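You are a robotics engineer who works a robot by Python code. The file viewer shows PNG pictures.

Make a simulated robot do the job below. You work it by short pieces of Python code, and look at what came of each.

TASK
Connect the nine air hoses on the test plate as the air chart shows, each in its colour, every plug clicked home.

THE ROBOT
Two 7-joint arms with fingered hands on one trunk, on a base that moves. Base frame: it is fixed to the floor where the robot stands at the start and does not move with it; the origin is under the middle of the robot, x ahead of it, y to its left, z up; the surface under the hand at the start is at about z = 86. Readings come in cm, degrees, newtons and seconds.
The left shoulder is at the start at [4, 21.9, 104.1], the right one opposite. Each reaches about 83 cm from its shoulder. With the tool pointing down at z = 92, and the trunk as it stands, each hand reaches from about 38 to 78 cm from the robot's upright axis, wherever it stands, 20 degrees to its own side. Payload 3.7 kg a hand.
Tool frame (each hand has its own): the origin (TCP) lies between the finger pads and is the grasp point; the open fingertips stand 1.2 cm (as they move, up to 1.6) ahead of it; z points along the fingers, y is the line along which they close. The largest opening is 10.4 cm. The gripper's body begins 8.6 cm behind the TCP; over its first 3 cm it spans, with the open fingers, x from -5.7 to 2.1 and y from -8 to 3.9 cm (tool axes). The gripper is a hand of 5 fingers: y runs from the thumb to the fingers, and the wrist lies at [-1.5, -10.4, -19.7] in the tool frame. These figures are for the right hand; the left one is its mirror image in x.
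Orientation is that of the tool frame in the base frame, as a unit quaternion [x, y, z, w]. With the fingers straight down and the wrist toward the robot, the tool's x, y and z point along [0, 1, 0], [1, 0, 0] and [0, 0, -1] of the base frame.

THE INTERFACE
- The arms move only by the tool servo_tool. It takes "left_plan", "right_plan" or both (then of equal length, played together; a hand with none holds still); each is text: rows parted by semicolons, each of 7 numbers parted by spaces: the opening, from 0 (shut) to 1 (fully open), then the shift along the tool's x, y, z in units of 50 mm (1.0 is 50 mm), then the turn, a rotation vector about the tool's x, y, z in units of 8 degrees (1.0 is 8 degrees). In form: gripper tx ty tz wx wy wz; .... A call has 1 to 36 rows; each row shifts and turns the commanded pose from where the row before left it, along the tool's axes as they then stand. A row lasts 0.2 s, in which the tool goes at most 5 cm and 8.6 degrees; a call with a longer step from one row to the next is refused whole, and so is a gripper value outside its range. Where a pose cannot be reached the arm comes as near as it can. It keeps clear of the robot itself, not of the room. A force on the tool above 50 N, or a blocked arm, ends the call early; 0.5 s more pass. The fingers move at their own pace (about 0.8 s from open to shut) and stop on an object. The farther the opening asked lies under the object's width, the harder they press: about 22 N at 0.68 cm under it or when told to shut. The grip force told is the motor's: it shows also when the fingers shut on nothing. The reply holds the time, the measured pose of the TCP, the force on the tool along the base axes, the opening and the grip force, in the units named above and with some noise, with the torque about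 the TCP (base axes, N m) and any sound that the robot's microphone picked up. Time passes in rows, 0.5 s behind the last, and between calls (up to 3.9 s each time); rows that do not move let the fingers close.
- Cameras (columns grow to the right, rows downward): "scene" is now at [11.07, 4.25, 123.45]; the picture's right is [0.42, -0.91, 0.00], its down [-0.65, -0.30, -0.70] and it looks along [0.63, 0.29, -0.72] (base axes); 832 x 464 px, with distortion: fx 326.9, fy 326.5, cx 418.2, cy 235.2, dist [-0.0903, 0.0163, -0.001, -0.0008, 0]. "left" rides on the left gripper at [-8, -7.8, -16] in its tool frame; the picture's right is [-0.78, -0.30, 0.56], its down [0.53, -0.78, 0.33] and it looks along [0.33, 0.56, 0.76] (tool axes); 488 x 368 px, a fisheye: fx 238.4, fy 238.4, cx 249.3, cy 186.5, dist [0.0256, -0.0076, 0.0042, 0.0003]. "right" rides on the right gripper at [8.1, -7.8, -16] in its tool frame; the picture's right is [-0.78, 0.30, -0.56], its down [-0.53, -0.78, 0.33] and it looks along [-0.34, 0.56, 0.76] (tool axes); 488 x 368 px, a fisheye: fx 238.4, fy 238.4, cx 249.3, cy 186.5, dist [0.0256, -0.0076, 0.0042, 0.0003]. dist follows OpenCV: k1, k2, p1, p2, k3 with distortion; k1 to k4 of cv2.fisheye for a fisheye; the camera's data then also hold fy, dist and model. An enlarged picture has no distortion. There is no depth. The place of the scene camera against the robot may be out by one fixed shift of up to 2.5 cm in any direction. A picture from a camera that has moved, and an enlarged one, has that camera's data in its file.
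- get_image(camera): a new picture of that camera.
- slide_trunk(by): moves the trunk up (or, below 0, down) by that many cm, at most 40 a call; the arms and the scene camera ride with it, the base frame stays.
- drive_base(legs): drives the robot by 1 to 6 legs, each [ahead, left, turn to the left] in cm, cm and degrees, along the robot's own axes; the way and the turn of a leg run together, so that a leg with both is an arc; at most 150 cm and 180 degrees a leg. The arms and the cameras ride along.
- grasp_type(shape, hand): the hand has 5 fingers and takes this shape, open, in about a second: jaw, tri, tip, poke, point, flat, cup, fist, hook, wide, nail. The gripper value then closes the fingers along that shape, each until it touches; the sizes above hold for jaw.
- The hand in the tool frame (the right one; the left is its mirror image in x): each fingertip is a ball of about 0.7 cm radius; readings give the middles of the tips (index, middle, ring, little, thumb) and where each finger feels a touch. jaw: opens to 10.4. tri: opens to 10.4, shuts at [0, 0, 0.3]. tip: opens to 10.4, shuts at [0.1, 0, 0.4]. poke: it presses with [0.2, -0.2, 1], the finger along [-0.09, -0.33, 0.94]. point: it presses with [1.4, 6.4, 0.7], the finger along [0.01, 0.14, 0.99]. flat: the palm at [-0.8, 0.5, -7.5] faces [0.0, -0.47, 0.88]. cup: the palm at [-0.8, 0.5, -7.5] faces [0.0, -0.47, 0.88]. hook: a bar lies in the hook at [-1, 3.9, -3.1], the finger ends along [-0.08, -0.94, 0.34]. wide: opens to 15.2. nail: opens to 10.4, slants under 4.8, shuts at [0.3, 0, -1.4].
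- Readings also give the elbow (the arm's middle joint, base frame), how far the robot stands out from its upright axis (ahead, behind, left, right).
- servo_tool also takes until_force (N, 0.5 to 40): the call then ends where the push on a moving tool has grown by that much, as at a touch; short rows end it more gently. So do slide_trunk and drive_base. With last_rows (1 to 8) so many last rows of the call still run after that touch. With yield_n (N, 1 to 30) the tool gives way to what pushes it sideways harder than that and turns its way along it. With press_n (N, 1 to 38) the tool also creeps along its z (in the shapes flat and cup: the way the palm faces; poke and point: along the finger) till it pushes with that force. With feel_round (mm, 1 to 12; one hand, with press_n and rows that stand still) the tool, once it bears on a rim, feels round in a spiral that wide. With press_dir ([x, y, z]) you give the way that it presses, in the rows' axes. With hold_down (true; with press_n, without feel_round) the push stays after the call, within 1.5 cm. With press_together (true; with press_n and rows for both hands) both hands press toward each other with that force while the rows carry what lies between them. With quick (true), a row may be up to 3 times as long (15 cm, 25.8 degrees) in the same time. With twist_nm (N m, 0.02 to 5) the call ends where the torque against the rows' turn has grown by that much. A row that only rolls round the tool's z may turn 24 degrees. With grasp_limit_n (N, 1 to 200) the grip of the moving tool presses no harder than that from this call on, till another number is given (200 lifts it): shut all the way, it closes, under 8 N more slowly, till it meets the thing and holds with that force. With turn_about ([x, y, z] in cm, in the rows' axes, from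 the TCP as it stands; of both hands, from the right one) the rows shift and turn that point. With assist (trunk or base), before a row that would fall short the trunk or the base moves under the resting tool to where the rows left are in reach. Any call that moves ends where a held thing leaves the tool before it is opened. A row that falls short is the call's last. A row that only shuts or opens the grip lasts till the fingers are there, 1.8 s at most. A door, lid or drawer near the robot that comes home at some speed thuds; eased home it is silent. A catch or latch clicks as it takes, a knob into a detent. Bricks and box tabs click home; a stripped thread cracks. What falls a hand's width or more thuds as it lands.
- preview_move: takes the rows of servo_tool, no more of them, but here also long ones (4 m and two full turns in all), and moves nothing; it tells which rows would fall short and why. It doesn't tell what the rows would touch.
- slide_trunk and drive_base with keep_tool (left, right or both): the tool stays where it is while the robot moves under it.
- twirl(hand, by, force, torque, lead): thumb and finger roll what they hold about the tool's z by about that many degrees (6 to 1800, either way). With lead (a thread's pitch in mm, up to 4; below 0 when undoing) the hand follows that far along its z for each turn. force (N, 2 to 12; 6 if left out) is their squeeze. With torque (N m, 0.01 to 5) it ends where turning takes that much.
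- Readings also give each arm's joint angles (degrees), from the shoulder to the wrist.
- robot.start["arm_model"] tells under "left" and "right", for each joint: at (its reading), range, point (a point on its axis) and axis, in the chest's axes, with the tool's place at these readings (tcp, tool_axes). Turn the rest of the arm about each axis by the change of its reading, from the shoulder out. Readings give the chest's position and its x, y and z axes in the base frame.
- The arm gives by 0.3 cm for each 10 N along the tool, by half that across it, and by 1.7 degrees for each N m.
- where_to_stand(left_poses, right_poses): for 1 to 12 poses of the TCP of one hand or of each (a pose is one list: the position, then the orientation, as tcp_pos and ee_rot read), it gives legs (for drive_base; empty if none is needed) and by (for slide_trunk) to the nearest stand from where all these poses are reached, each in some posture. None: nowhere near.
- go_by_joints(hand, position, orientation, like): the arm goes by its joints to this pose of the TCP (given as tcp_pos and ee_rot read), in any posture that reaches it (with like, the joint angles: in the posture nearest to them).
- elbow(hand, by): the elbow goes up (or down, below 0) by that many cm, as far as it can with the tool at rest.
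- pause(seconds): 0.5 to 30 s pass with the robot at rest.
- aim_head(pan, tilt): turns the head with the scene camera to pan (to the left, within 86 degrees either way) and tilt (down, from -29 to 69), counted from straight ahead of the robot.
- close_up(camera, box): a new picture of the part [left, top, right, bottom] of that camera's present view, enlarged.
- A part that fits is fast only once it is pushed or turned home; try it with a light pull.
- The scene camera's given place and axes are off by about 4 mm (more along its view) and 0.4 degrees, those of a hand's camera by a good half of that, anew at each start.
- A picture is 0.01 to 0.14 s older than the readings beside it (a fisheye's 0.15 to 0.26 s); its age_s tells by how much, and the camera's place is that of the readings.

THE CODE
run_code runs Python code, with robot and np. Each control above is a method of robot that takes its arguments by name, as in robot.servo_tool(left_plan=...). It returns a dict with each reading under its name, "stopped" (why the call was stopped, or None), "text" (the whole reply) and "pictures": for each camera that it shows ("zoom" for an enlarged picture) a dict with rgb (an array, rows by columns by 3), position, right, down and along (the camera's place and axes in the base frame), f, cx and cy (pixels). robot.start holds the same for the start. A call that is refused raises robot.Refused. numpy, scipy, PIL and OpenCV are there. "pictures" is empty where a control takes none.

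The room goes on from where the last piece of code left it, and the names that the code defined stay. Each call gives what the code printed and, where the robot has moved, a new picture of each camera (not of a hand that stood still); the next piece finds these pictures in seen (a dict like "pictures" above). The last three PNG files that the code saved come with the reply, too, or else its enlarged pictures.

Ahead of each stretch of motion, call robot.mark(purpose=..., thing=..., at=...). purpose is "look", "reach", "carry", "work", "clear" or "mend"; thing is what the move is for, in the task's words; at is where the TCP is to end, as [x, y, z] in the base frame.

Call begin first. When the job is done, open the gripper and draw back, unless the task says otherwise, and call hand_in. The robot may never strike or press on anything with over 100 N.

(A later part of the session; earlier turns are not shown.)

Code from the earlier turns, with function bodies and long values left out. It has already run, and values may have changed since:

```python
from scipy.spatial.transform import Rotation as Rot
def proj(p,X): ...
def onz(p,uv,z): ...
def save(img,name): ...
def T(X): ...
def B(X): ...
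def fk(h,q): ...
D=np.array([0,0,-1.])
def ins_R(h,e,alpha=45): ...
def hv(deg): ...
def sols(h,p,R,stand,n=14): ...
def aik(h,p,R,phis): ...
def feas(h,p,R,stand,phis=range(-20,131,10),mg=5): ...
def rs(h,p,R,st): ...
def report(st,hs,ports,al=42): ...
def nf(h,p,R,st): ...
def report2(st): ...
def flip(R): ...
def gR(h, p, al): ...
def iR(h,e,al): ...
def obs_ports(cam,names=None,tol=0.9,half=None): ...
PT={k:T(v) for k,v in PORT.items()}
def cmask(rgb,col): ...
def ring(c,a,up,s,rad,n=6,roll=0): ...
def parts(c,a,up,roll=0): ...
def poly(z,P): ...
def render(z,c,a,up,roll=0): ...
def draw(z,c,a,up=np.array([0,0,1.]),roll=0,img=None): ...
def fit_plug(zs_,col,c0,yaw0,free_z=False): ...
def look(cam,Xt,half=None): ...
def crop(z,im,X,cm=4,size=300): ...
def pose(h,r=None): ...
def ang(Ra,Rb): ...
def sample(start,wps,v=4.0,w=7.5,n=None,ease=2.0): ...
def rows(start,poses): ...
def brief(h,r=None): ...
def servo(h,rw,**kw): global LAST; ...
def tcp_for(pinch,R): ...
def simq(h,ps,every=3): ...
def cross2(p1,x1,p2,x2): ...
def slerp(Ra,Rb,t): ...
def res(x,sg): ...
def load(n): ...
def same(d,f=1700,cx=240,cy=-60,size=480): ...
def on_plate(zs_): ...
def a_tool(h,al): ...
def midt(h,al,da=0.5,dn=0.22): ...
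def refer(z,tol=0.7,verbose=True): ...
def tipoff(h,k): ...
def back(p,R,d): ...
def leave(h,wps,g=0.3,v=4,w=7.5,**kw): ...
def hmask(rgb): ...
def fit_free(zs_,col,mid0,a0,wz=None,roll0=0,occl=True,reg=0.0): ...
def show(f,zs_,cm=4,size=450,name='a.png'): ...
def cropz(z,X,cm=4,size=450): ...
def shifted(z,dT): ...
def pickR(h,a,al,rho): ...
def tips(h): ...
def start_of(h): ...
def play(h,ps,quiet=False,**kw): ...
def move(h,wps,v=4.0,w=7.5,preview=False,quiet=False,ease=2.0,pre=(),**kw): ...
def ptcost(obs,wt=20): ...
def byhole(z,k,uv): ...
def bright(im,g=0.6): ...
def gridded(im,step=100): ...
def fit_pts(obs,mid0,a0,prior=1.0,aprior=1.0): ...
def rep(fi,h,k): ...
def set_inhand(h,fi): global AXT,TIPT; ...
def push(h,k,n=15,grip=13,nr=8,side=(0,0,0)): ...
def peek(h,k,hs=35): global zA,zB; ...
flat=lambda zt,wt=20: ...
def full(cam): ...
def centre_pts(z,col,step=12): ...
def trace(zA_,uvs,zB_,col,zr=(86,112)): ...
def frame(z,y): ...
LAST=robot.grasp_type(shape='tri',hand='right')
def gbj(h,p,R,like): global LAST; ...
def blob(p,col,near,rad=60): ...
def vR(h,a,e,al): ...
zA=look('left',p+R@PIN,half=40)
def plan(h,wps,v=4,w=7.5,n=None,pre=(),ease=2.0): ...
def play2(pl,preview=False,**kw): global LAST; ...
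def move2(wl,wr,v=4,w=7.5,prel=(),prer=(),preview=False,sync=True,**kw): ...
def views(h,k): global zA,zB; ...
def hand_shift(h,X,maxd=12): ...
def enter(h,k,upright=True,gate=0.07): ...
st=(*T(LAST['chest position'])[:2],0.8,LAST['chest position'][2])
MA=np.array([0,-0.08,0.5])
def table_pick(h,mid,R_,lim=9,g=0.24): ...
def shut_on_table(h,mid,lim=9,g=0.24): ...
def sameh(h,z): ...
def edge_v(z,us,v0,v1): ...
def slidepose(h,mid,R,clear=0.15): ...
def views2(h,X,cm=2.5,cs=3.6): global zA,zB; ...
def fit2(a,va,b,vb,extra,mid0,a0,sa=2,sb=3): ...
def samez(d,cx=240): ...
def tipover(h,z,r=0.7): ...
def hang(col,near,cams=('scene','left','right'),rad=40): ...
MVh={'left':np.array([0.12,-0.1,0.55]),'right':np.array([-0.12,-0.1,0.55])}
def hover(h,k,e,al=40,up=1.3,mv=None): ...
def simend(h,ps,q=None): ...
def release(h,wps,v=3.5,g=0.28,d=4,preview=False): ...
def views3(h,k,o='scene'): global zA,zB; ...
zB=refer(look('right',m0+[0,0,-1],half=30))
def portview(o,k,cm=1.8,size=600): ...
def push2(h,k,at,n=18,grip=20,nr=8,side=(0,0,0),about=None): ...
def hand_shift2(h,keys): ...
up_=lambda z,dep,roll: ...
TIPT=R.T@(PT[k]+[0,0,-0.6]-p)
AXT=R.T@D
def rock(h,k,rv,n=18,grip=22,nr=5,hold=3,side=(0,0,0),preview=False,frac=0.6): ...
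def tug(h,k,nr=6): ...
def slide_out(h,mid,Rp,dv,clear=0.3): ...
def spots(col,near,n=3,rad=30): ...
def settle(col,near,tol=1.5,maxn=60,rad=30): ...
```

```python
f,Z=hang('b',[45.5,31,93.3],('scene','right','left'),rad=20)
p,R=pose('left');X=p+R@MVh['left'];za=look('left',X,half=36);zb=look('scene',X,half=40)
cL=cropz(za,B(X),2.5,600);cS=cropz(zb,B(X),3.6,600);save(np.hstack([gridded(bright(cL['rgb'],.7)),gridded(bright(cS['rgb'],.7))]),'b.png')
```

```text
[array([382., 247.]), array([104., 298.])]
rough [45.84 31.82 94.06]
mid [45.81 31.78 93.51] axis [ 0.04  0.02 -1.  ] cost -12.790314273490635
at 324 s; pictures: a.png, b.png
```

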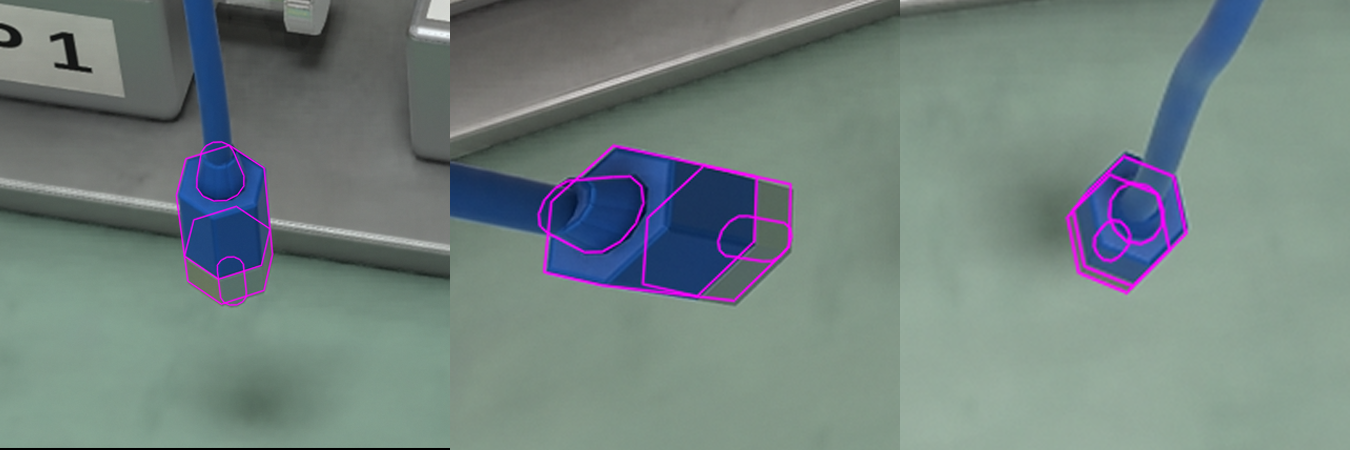

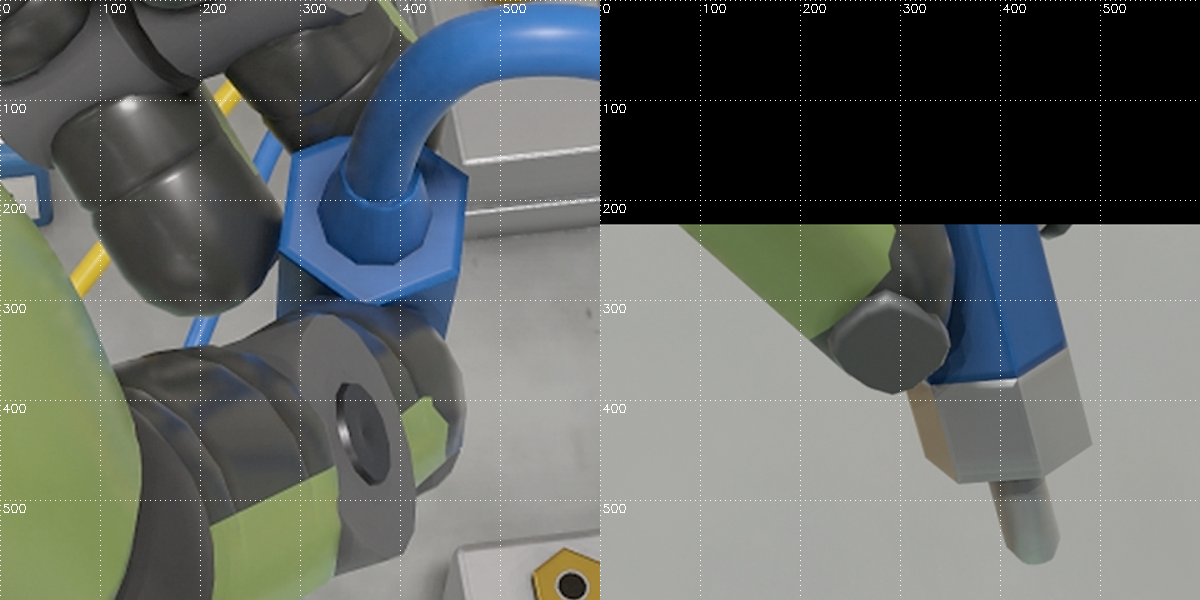

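```python
m_=f['mid'].copy()
va=[(292,153),(278,250),(366,305),(457,272),(468,177)]
ex=[(cL,-3.38,None,(381,178),4),(cL,None,-1,(277,320),2),(cL,None,-3,(445,338),2),(cS,0.95,None,(433,553),3),(cS,0,None,(408,455),4)]
fL=fit2(cL,va,None,[],ex,X,D);rep(fL,'left','1A');print(LAST['left_fingertips'])
h='right';e=hv(62);Rg=iR(h,e,40);MVh['right']=np.array([-0.15,0.0,0.52])
p,R=pose(h);pc,_=start_of(h);pg=m_-Rg@MVh[h]+(pc-p)*0.7+[0.1,0.05,0];print(rs(h,pg,Rg,st))
wr=[(pg-e*4+[0,0,0.6],Rg,0.3),(pg,Rg,0.3)];ps=move(h,wr,v=2.5,ease=3,preview=True);simq(h,ps)
```

```text
cost 9.9 axis [ 0.1  -0.02 -0.99] | tool mid [-0.41 -0.06  0.81] axis [0.56 0.08 0.82] | tip-port [-29.13  15.64  35.18]
[[-0.84, 1.08, 0.36], [0.91, 0.81, 0.34], [2.56, -0.5, -6.55], [3.76, -0.51, -7.11], [-0.07, -1.1, 0.25]]
neg 0..100 pos 0..130
11 rows: ['every row is in reach', 'right fingertips at the last pose, as now bent (base frame): [[40.3, 41.1, 94.4], [39.9, 39.8, 93.3], [35.7, 35.6, 96.8], [35.2, 34.5, 96.5], [35.5, 41.6, 93.9]]']
0 True [ 78.  32. -95. 132.  23. -93. 149.] [ 34. -19. 114.]
3 True [ 76.  23. -97. 129.  20. -97. 151.] [ 36. -15. 112.]
6 True [ 74.  12. -98. 120.  18. -96. 151.] [ 37.  -8. 111.]
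9 True [ 73.   4. -98. 109.  19. -92. 150.] [ 37.  -4. 110.]
10 True [ 73.   4. -98. 108.  19. -92. 149.] [ 37.  -4. 110.]
at 324 s; pictures: scene
```

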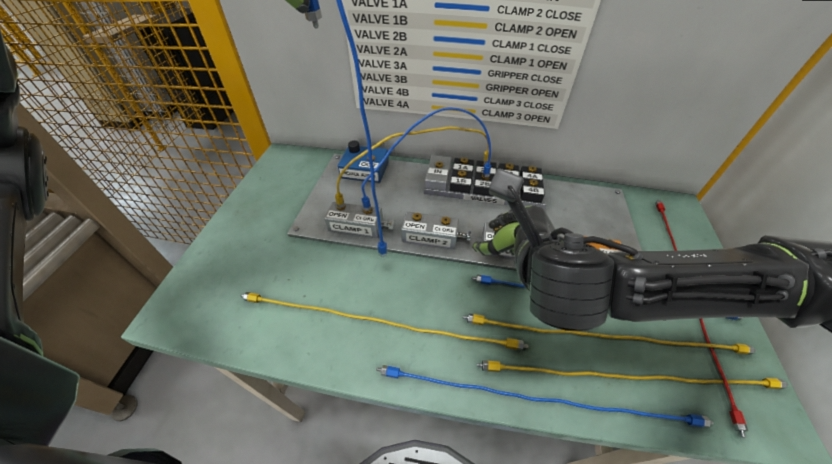

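```python
robot.mark(purpose='reach',thing='blue hose free plug',at=B(pg).round(1).tolist())
move(h,wr,v=2.5,ease=3)
p,R=pose(h);print(R.T@(m_-p));zl=look(h,m_,half=40);sz=samez(zl);save(tipover(h,sz),'a.png');print(proj(sz,B(m_)),proj(sz,B(p+R@MVh[h])))
```

```text
t=327.6 right p=[45.63 31.66 94.21] F=[-0.17  0.14  0.6 ] tq=[0.   0.01 0.02] w=2.96 gf=0.1 q=[ 73.   5. -98. 110.  18. -92. 149.] el=[ 37.  -4. 110.] stop=None
    ['left_touch: [[-0.71, 0.73, 0.34], [0.49, 0.53, 1.13], -, -, [-0.23, -0.69, 0.31]]', "right joints allow a turn about the tool's z of: [60.0, -110.0]"]
    err [ 0.21  0.19 -0.09] 0.57
[-0.31  0.1   0.66]
[200.13 262.24] [192.88 261.49]
at 328 s; pictures: scene, right, a.png
```

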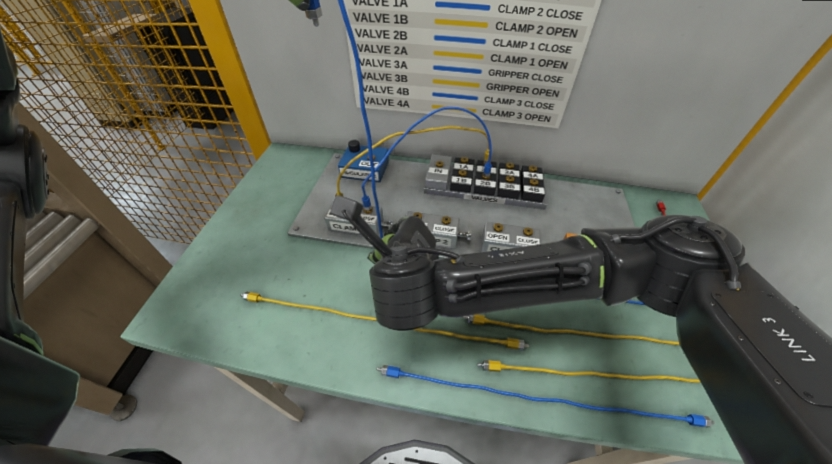

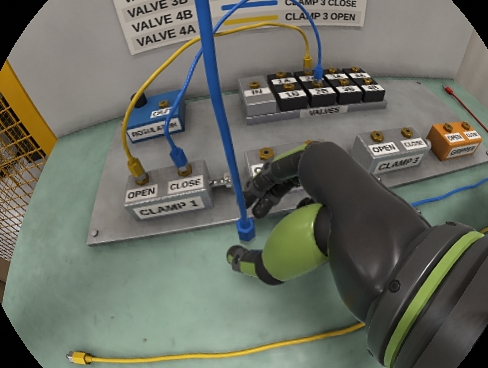

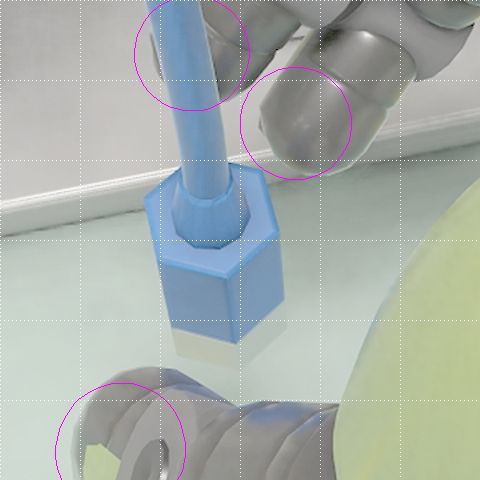

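```python
pc,Rc=start_of(h);q=pc-e*0.08+[0,0,-0.1]
play(h,[(q,Rc,0.25),(q,Rc,0)],grasp_limit_n=13);print(LAST['right_fingertips'])
p,R=pose(h);zl=look(h,p+R@MA,half=40);save(tipover(h,samez(zl)),'a.png')
for e_ in (-60,-70,-80,-90): print(e_,rs('left',*hover('left','1A',e_,38),st))
for e_ in (-20,0,20,40,60): print(e_,rs('right',*hover('right','C2C',e_,38),st))
```

```text
t=329.2 right p=[45.65 31.61 93.93] F=[-0.35  0.28 -0.1 ] tq=[-0.02 -0.01 -0.01] w=0.84 gf=8.9 q=[ 73.   5. -98. 110.  18. -92. 149.] el=[ 37.  -5. 110.] stop=None
    ['left_touch: [[-0.81, 0.79, 0.41], [0.51, 0.63, 1.11], -, -, [-0.31, -0.69, 0.27]]', 'right_touch: [[0.71, 0.56, 0.29], [-0.51, 0.56, 0.98], -, -, [0.18, -0.76, 0.5]]', "right joints allow a turn about the tool's z of: [60.0, -110.0]"]
    err [0.15 0.16 0.09] 0.57
[[0.85, 1.04, 0.39], [-0.89, 1.01, 0.45], [-2.43, -0.68, -5.56], [-3.58, -0.77, -6.21], [-0.07, -1.28, 0.33]]
-60 neg -10..130 pos 50..130
-70 neg -20..130 pos 30..130
-80 neg -20..130 pos 0..130
-90 neg -20..120 pos -
-20 neg - pos -
0 neg - pos 110..120
20 neg 20..20 pos 20..130
40 neg 0..100 pos 0..130
60 neg 0..120 pos 80..130
at 329 s; pictures: scene, right, a.png
```

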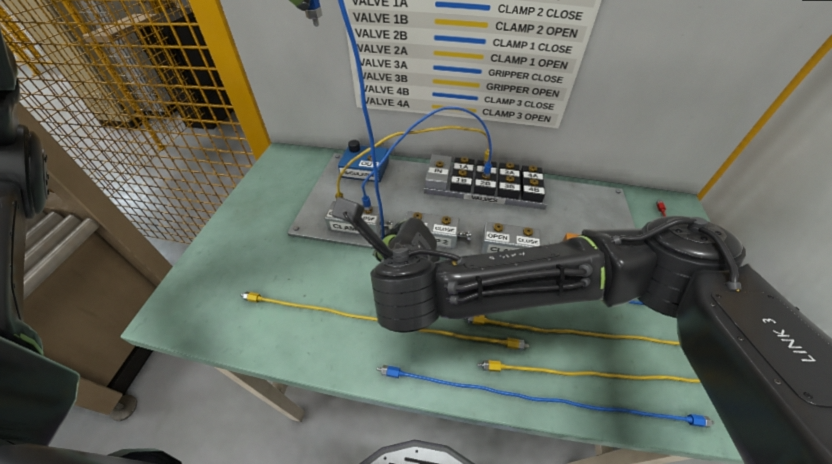

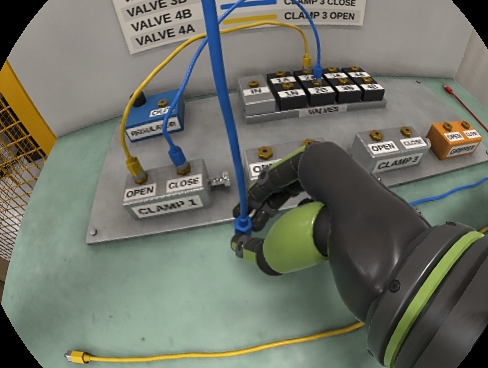

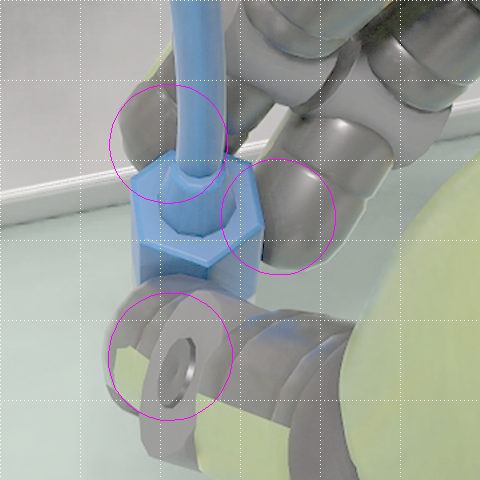

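```python
zs=look('scene',[68,26,99],half=110);zl=look('left',[68,26,99],half=70);zr=look('right',[68,26,99],half=110)
save(gridded(zs['rgb']),'a.png');save(np.hstack([gridded(zl['rgb']),gridded(zr['rgb'])]),'b.png')
```

```text
at 329 s; pictures: a.png, b.png
```

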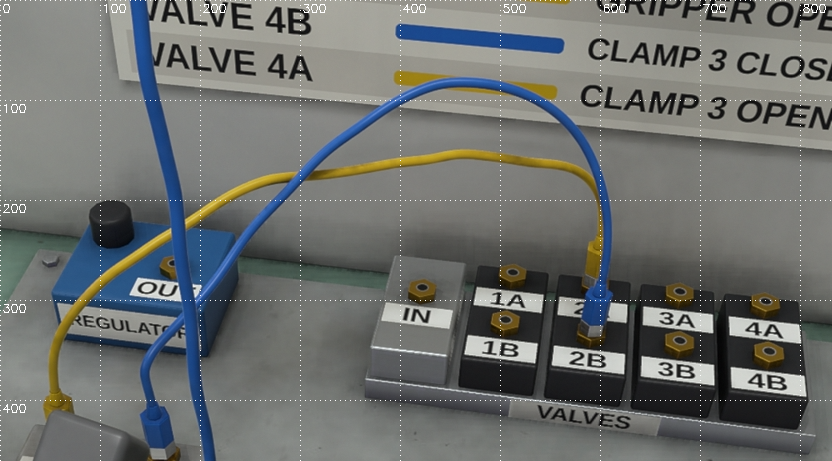

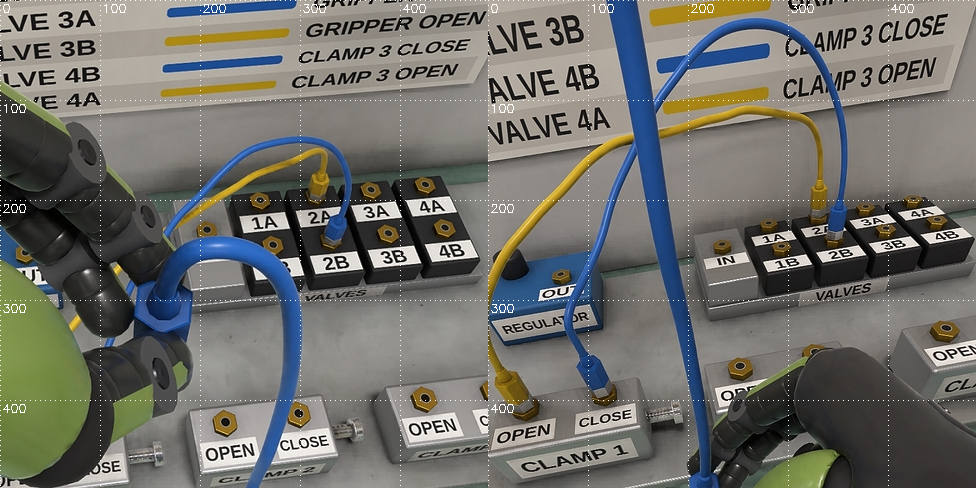

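```python
trace(zs,[(595,190),(560,167),(470,155),(400,163),(340,172),(250,185),(140,248),(70,315)],zr,'y',(93,110))
trace(zs,[(605,200),(575,125),(520,88),(460,83),(400,103),(340,140),(270,208),(215,280),(160,338)],zr,'b',(93,112))
print(T(onz(zs,(330,247),86.0)),T(onz(zs,(250,258),86.0)))
```

```text
(595, 190) [[74.6, 16.4, 98.9]]
(560, 167) [[73.2, 18.6, 101.0]]
(470, 155) [[70.4, 23.5, 102.8], [68.3, 23.4, 104.1]]
(400, 163) [[68.5, 27.0, 103.1], [65.9, 26.6, 104.7], [58.6, 25.7, 109.2]]
(340, 172) [[66.9, 29.9, 103.2], [63.7, 29.3, 105.2], [57.1, 28.0, 109.4]]
(250, 185) [[64.4, 34.1, 103.5]]
(140, 248) [[61.0, 39.1, 101.4]]
(70, 315) [[58.5, 42.5, 98.6]]
(605, 200) [[70.9, 16.0, 100.7]]
(575, 125) [[71.3, 18.2, 104.6]]
(520, 88) [[73.8, 21.4, 105.0], [70.6, 21.3, 106.7]]
(460, 83) [[73.2, 24.6, 105.3], [69.4, 24.3, 107.3]]
(400, 103) [[69.1, 27.2, 106.1], [67.7, 27.0, 106.9]]
(340, 140) [[74.1, 31.3, 100.7], [67.4, 30.0, 104.7], [63.6, 29.3, 107.0]]
(270, 208) [[71.5, 35.0, 97.4], [65.2, 33.3, 101.7], [57.5, 31.3, 107.0]]
(215, 280) [[63.5, 36.1, 98.0], [62.5, 35.8, 98.8], [48.9, 31.3, 109.4]]
(160, 338) [[59.1, 38.0, 97.3], [51.8, 35.1, 103.6]]
[84.24 33.94 86.  ] [81.85 39.34 86.  ]
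at 329 s; pictures: none, as the robot has not moved
```

```python
mvL=np.array([-0.35,-0.05,0.8]);pL,RL=hover('left','1A',-80,35,up=1.5,mv=mvL);pR,RR=hover('right','C2C',48,37,up=2.0,mv=np.array([-0.2,0,0.7]))
p,R=start_of('right');pl_,Rl_=start_of('left')
wl=[(np.array([60,35,122.]),slerp(Rl_,RL,0.4),0),(np.array([73,30,112.5]),RL,0),(np.array([75.8,24,101.]),RL,0),(pL,RL,0)]
wr=[(np.array([50,27,97.5]),slerp(R,RR,0.5),0),(pR,RR,0)]
a_,b_=move2(wl,wr,v=2.8,w=6,preview=True);simq('left',a_);print([round(float(np.linalg.norm(x[0]-y[0]))) for x,y in zip(a_,b_)])
```

```text
21 rows ['every row is in reach']
0 True [ 87.  50. -32. 110.  82. -99.  75.] [ 27.  64. 120.]
3 True [ 83.  45. -36. 102.  75. -92.  68.] [ 29.  62. 118.]
6 True [ 80.  39. -41.  91.  68. -84.  62.] [ 31.  59. 117.]
9 True [ 80.  31. -45.  75.  63. -76.  54.] [ 34.  55. 116.]
12 True [ 80.  21. -47.  58.  60. -67.  47.] [ 36.  50. 116.]
15 True [ 76.  15. -50.  50.  58. -58.  46.] [ 36.  47. 113.]
18 True [ 71.   9. -52.  43.  54. -49.  45.] [ 36.  44. 111.]
20 True [ 70.   7. -52.  40.  54. -46.  45.] [ 36.  42. 110.]
[35, 34, 33, 31, 30, 29, 28, 28, 27, 27, 27, 27, 26, 25, 24, 23, 22, 21, 20, 20, 20]
at 329 s; pictures: scene
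```

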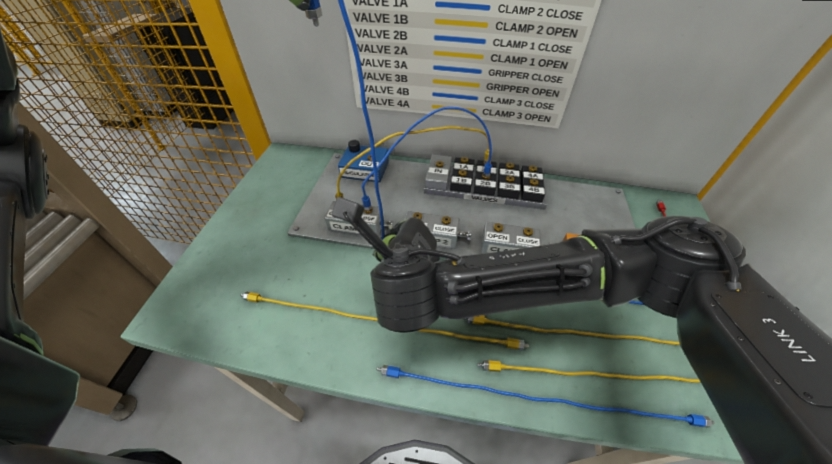

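```python
robot.mark(purpose='carry',thing='blue hose to VALVE 1A and CLAMP 2 CLOSE',at=B(pL).round(1).tolist())
move2(wl,wr,v=2.8,w=6);print(LAST['left_fingertips'],LAST['right_fingertips'])
h='left';k='1A';MIDT=mvL;c2,c1=views3(h,k)
```

```text
t=334.8 left p=[76.04 21.34 96.22] F=[-1.33 -0.01  0.2 ] tq=[-0.02  0.    0.02] w=0.69 gf=13.2 q=[ 70.   8. -52.  42.  54. -47.  46.] el=[ 36.  42. 110.] stop=None
    ['left_touch: [[-0.71, 0.66, 0.42], [0.49, 0.47, 1.09], -, -, [-0.23, -0.62, 0.32]]', 'right_touch: [[0.69, 0.7, 0.32], [-0.54, 0.5, 0.71], -, -, [0.21, -0.68, 0.33]]', "left joints allow a turn about the tool's z of: [20.0, -30.0]", "right joints allow a turn about the tool's z of: [70.0, -360.0]"]
    err [-0.17 -0.09 -0.28] 0.2
t=334.8 right p=[56.12 21.81 96.65] F=[ 0.02 -0.82 -0.3 ] tq=[-0.01  0.02 -0.03] w=0.7 gf=10.3 q=[ 77.  16. -91. 104.  26. -90. 144.] el=[ 37. -10. 113.] stop=None
    ['left_touch: [[-0.71, 0.66, 0.42], [0.49, 0.47, 1.09], -, -, [-0.23, -0.62, 0.32]]', 'right_touch: [[0.69, 0.7, 0.32], [-0.54, 0.5, 0.71], -, -, [0.21, -0.68, 0.33]]', "left joints allow a turn about the tool's z of: [20.0, -30.0]", "right joints allow a turn about the tool's z of: [70.0, -360.0]"]
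    err [0.02 0.18 0.02] 0.83
[[-0.88, 0.99, 0.35], [0.91, 0.81, 0.34], [2.56, -0.5, -6.55], [3.76, -0.51, -7.11], [-0.04, -1.09, 0.18]] [[0.79, 1.05, 0.37], [-0.9, 0.82, 0.48], [-2.51, -0.4, -6.55], [-3.65, -0.61, -6.99], [-0.03, -1.17, 0.32]]
refer ['1A'] shift [ 0.01 -0.01  0.01] rest 0.0
at 335 s; pictures: scene, right, left, a.png
```

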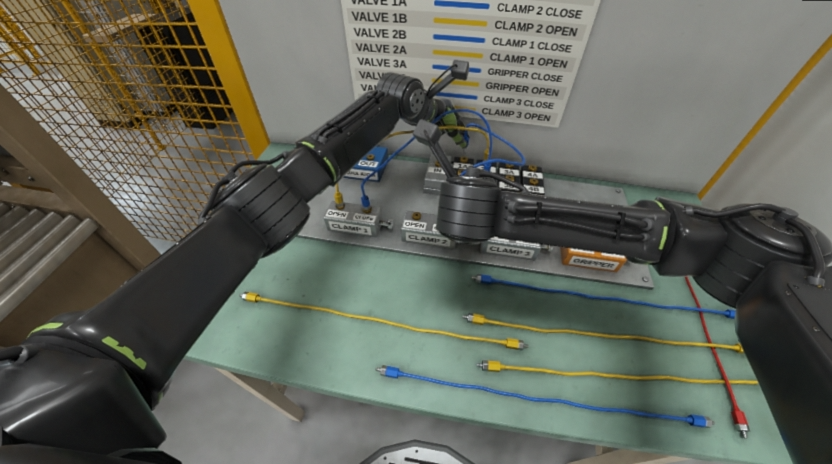

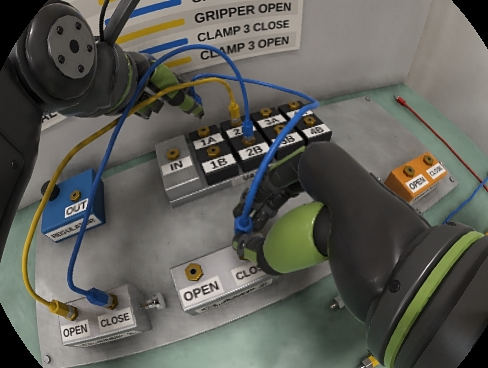

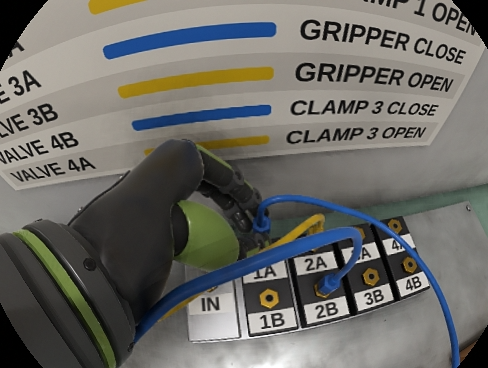

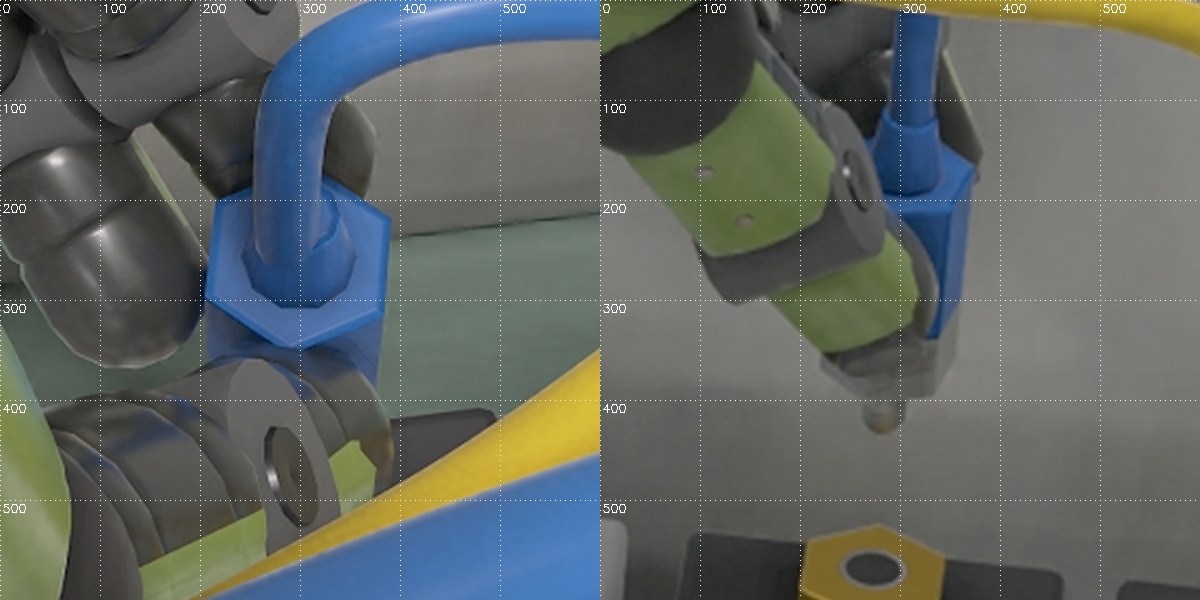

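```python
def shiftfor(h,keys):
    o=hand_shift2(h,keys);print(o);return np.median(list(o.values()),axis=0) if o else np.zeros(3)
p,R=pose(h);m0=p+R@MIDT;sh=shiftfor(h,['1B','3B','4B']);c2s=shifted(c2,sh)
va=[(216,201),(206,298),(287,348),(385,317),(391,217)]
ex=[(c2s,None,-1,(208,360),2),(c2s,None,-3,(378,385),2),(c1,-3.38,None,(311,120),2),(c1,0.78,None,(284,415),2)]
fi=fit2(c2s,va,c1,[(349,197),(377,168)],ex,m0,D);rep(fi,h,k)
zr=refer(look('right',m0+[0,0,-1],half=25));show(fi,[shifted(zA,sh),zB,zr],cm=3.5,size=500)
```

```text
{'1B': array([ 0.32, -0.04,  0.05]), '3B': array([ 0.35, -0.03,  0.07]), '4B': array([ 0.29, -0.04,  0.08])}
cost 51.5 axis [ 0.05 -0.02 -1.  ] | tool mid [-0.23  0.25  1.06] axis [0.55 0.05 0.84] | tip-port [0.59 0.03 1.51]
refer ['1A'] shift [-0.02  0.08 -0.03] rest 0.0
at 335 s; pictures: a.png
```

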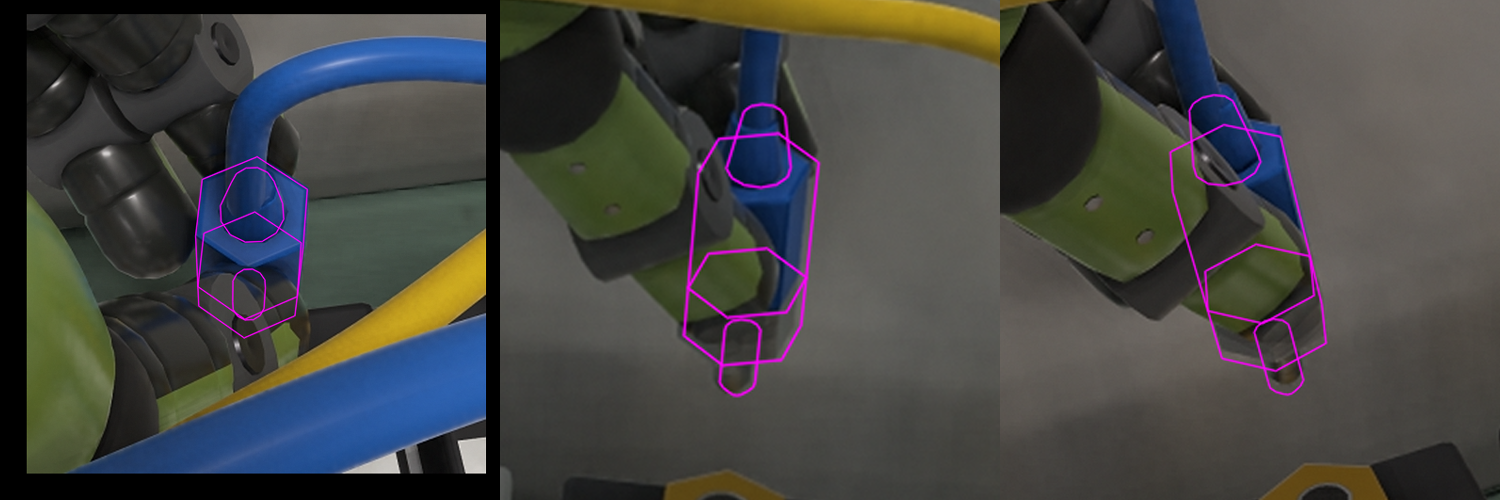

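```python
def set_in(h,fi,sh):
    global TIPT,AXT,SH
    p,R=pose(h);TIPT=R.T@(fi['mid']+2.3*fi['at']-sh-p);AXT=R.T@fi['at'];SH=np.array(sh,float)
def tipw(h,k,keys=None):
    global SH
    if keys: SH=shiftfor(h,keys)
    p,R=pose(h);return p+R@TIPT+SH-PT[k]
def to_mouth(h,k,keys,lean=2.5,up=0.4):
    p,R=pose(h);pc,Rc=start_of(h);y=R[:,1]*[1,1,0];y/=np.linalg.norm(y)
    want=D+np.tan(np.radians(lean))*y;want/=np.linalg.norm(want)     # top leans a little to the thumb side
    dR=Rot.from_rotvec(np.cross(R@AXT,want)).as_matrix();R2=dR@Rc
    q=PT[k]+[0,0,up]-SH-dR@R@TIPT+(pc-p)
    robot.mark(purpose='work',thing='plug into port '+k,at=B(q+[0,0,-1.4]).round(1).tolist())
    move(h,[(q,R2,0)],v=0.6,w=3,ease=1,quiet=True);o=tipw(h,k,keys);print('at the mouth',o);return o
def feed(h,k,o,depth=0.7):
    pc,Rc=start_of(h);q=pc-o
    move(h,[(q+[0,0,0.2],Rc,0),(q+[0,0,-depth],Rc,0)],v=0.3,until_force=4,ease=0.5);print('tip-port',tipw(h,k))
set_in(h,fi,sh);o=to_mouth(h,k,['1B','3B','4B','IN'])
save(np.hstack([portview('scene',k),portview('right',k)]),'a.png')
```

```text
{'1B': array([0.02, 0.  , 0.  ]), '3B': array([ 0.25,  0.12, -0.02]), '4B': array([ 0.02, -0.01,  0.01])}
at the mouth [-0.46  0.08  0.14]
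at 336 s; pictures: scene, left, a.png
```

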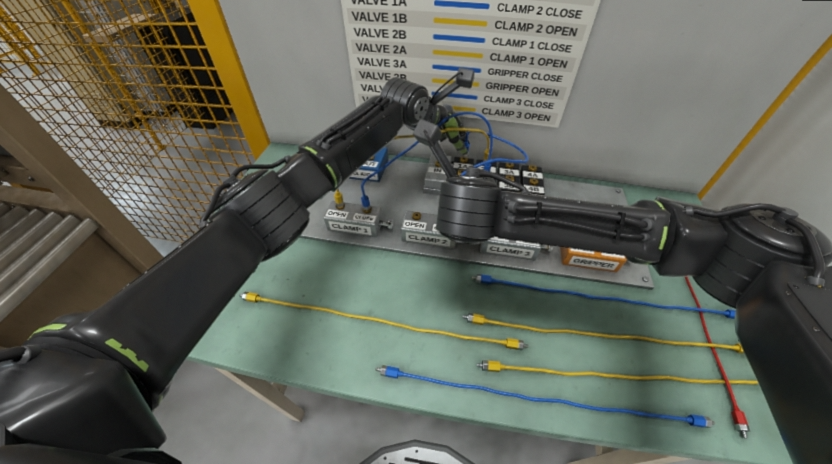

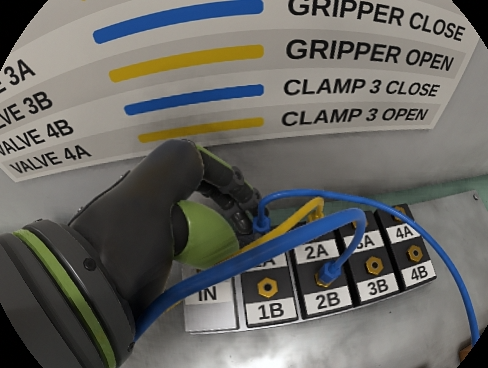

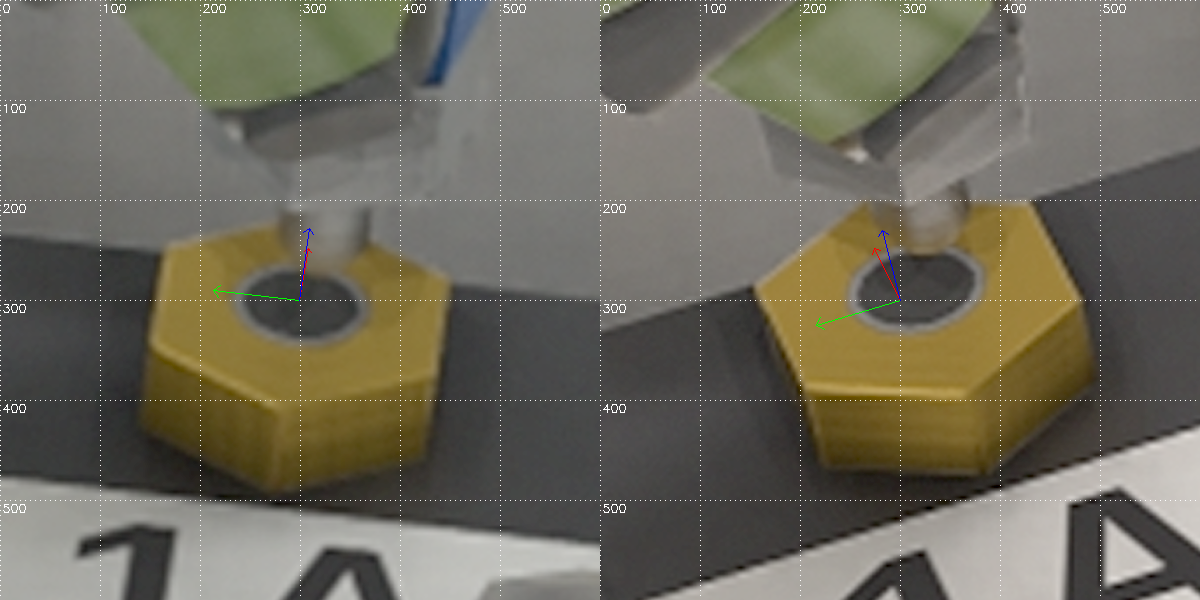

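```python
print(hand_shift2(h,['1B','3B','4B','IN','4A']));c2,c1=views3(h,k);p,R=pose(h);print(p,T(zA['position']),p+R@np.array([-8,-7.8,-16]),zA.get('age_s'))
```

```text
{'1B': array([0.02, 0.  , 0.  ]), '3B': array([ 0.25,  0.11, -0.02]), '4B': array([ 0.02, -0.01,  0.01])}
refer ['3A', '3B'] shift [0.01 0.01 0.01] rest 0.0
[75.31 21.23 94.95] [ 67.29  21.7  112.71] [ 67.34  21.83 112.75] 0.193
at 336 s; pictures: a.png
```

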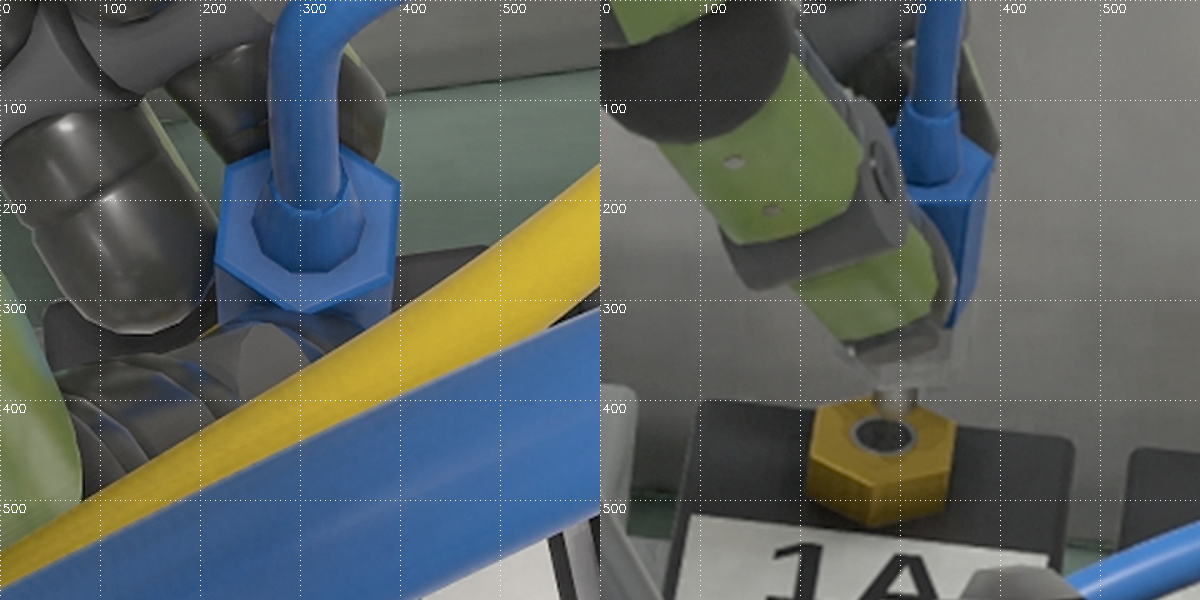

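```python
def camT(z): return T(z['position']),np.array([T(z['right']),T(z['down']),T(z['along'])]).T
def set_in(h,fi,z):
    """z: the (shifted) hand picture that the fit used"""
    global TIPC,AXC,TIPT,AXT,TIPW
    c,A=camT(z);TIPW=fi['mid']+2.3*fi['at'];TIPC=A.T@(TIPW-c);AXC=A.T@fi['at']
    p,R=pose(h);TIPT=R.T@(TIPW-p);AXT=R.T@fi['at']
def tipw(h,k,keys):
    global TIPW,TIPT
    z=shifted(look(h,PT[k]+[0,0,2],half=36),shiftfor(h,keys));c,A=camT(z);TIPW=c+A@TIPC
    p,R=pose(h);TIPT=R.T@(TIPW-p);return TIPW-PT[k]
def to_mouth(h,k,keys,lean=2.5,up=0.4):
    p,R=pose(h);pc,Rc=start_of(h);y=R[:,1]*[1,1,0];y/=np.linalg.norm(y)
    want=D+np.tan(np.radians(lean))*y;want/=np.linalg.norm(want)
    dR=Rot.from_rotvec(np.cross(R@AXT,want)).as_matrix();R2=dR@Rc
    q=PT[k]+[0,0,up]-dR@R@TIPT+(pc-p)
    robot.mark(purpose='work',thing='plug into port '+k,at=B(q+[0,0,-1.4]).round(1).tolist())
    move(h,[(q,R2,0)],v=0.6,w=3,ease=1,quiet=True);o=tipw(h,k,keys);print('at the mouth',o);return o
def feed(h,k,o,depth=0.7):
    pc,Rc=start_of(h);q=pc-o
    move(h,[(q+[0,0,0.2],Rc,0),(q+[0,0,-depth],Rc,0)],v=0.3,until_force=4,ease=0.5);print('tip-port',tipoff(h,k))
p,R=pose(h);m0=p+R@MIDT;c2s=shifted(c2,shiftfor(h,['1B','4B']))
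va=[(224,167),(216,264),(298,314),(394,281),(400,183)]
ex=[(c2s,None,-1,(217,322),2),(c2s,None,-3,(390,312),2),(c1,-3.38,None,(331,108),2),(c1,0.78,None,(296,402),2),(c1,-.78,None,(305,305),30)]
fi=fit2(c2s,va,None,[],ex,m0,D);rep(fi,h,k);set_in(h,fi,c2s);show(fi,[shifted(zA,[0.02,0,0]),zB],cm=3.5,size=500)
```

```text
{'1B': array([0.02, 0.  , 0.  ]), '4B': array([ 0.02, -0.01,  0.01])}
cost 6.5 axis [ 0.06 -0.   -1.  ] | tool mid [-0.42  0.12  0.91] axis [0.53 0.06 0.84] | tip-port [-0.24 -0.09  0.44]
at 336 s; pictures: a.png
```

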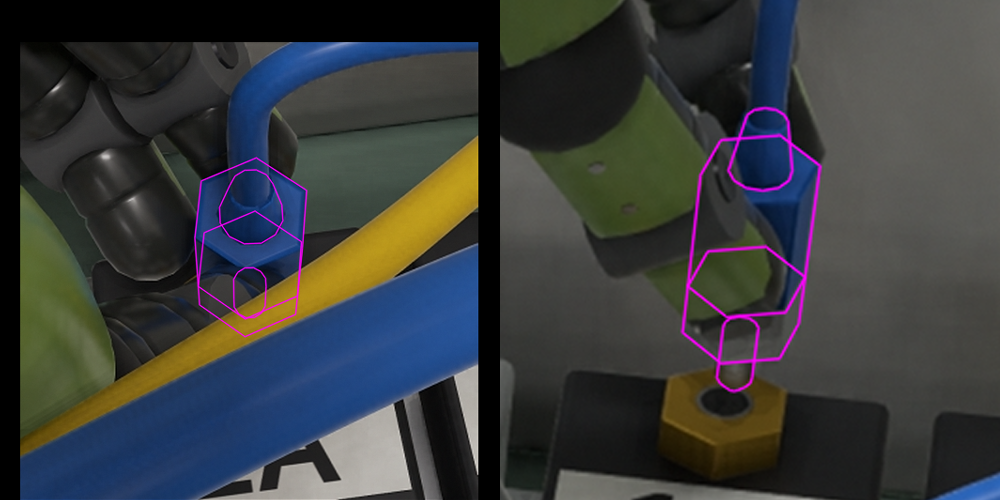

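```python
feed(h,k,fi['mid']+2.3*fi['at']-PT[k]);print(tipw(h,k,['1B','4B']));c2,c1=views3(h,k)
```

```text
t=337.9 left p=[75.73 21.33 94.29] F=[1.46 0.6  0.2 ] tq=[ 0.02  0.01 -0.01] w=0.7 gf=13.5 q=[ 68.   7. -53.  42.  51. -46.  47.] el=[ 36.  42. 110.] stop=stopped in row 5 (left hand): the force on the tool changed by as much as was asked; the commanded pose now lies on the row's line, as far along as the tool got
    ['left_touch: [[-0.68, 0.76, 0.32], [0.55, 0.42, 1.03], -, -, [-0.33, -0.64, 0.28]]', 'right_touch: [[0.8, 0.58, 0.29], [-0.66, 0.41, 0.58], -, -, [0.23, -0.74, 0.33]]', "left joints allow a turn about the tool's z of: [20.0, -30.0]", "stopped in row 5 (left hand): the force on the tool changed by as much as was asked; the commanded pose now lies on the row's line, as far along as the tool got"]
    err [-0.18 -0.12 -0.57] 0.27
tip-port [ 0.19 -0.   -0.22]
{'1B': array([ 0.12, -0.01,  0.02]), '4B': array([0.13, 0.02, 0.  ])}
[ 0.06  0.15 -0.28]
at 338 s; pictures: scene, left, a.png
```

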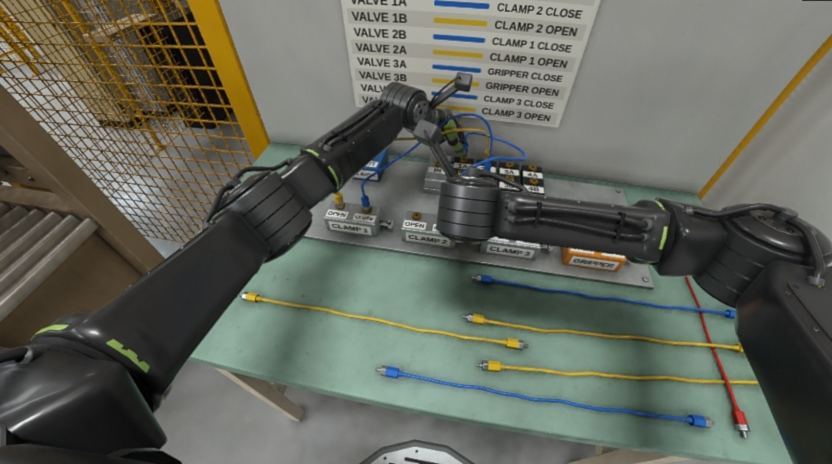

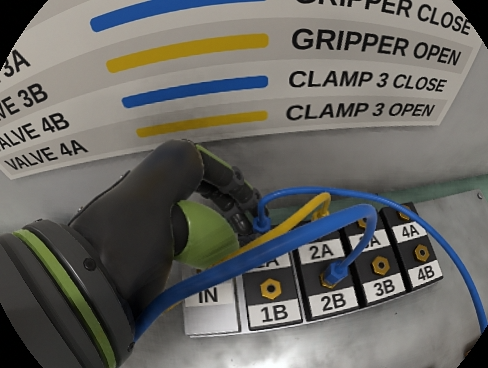

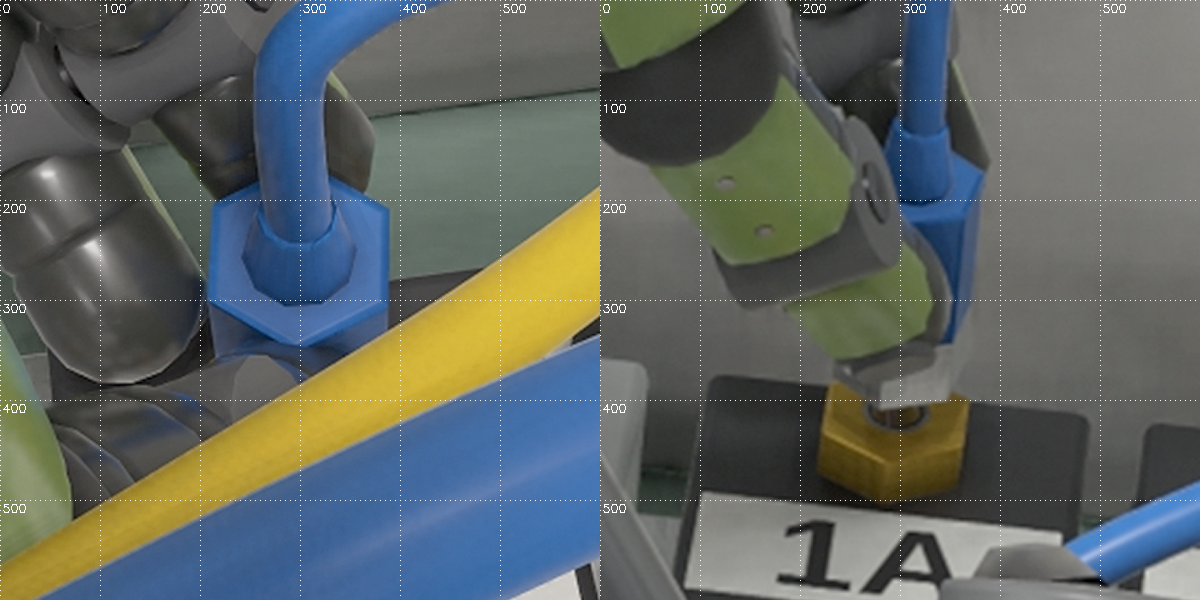

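```python
ok=push(h,k,n=11,nr=7);print(ok);c2,c1=views3(h,k)
```

```text
t=339.5 left p=[75.56 21.38 94.06] F=[-0.07  2.47  9.8 ] tq=[0.01 0.02 0.01] w=0.73 gf=13.0 q=[ 68.   7. -53.  41.  51. -45.  46.] el=[ 36.  43. 109.] stop=None
    ['left_mean force: [0.38, 1.67, 6.82]', 'left_touch: [[-0.7, 0.69, 0.37], [0.39, 0.55, 0.97], -, -, [-0.29, -0.59, 0.31]]', 'right_mean force: [-0.03, 0.05, -0.3]', 'right_touch: [[0.73, 0.57, 0.28], [-0.49, 0.54, 0.65], -, -, [0.19, -0.7, 0.38]]', "left joints allow a turn about the tool's z of: [20.0, -30.0]"]
    err [ 0.16 -0.05  0.23] 0.6
tip-port [-0.08  0.19 -0.5 ] [[-0.88, 0.99, 0.35], [0.82, 0.8, 0.34], [2.56, -0.5, -6.55], [3.76, -0.51, -7.11], [-0.11, -1.03, 0.19]]
False
at 340 s; pictures: scene, left, a.png
```

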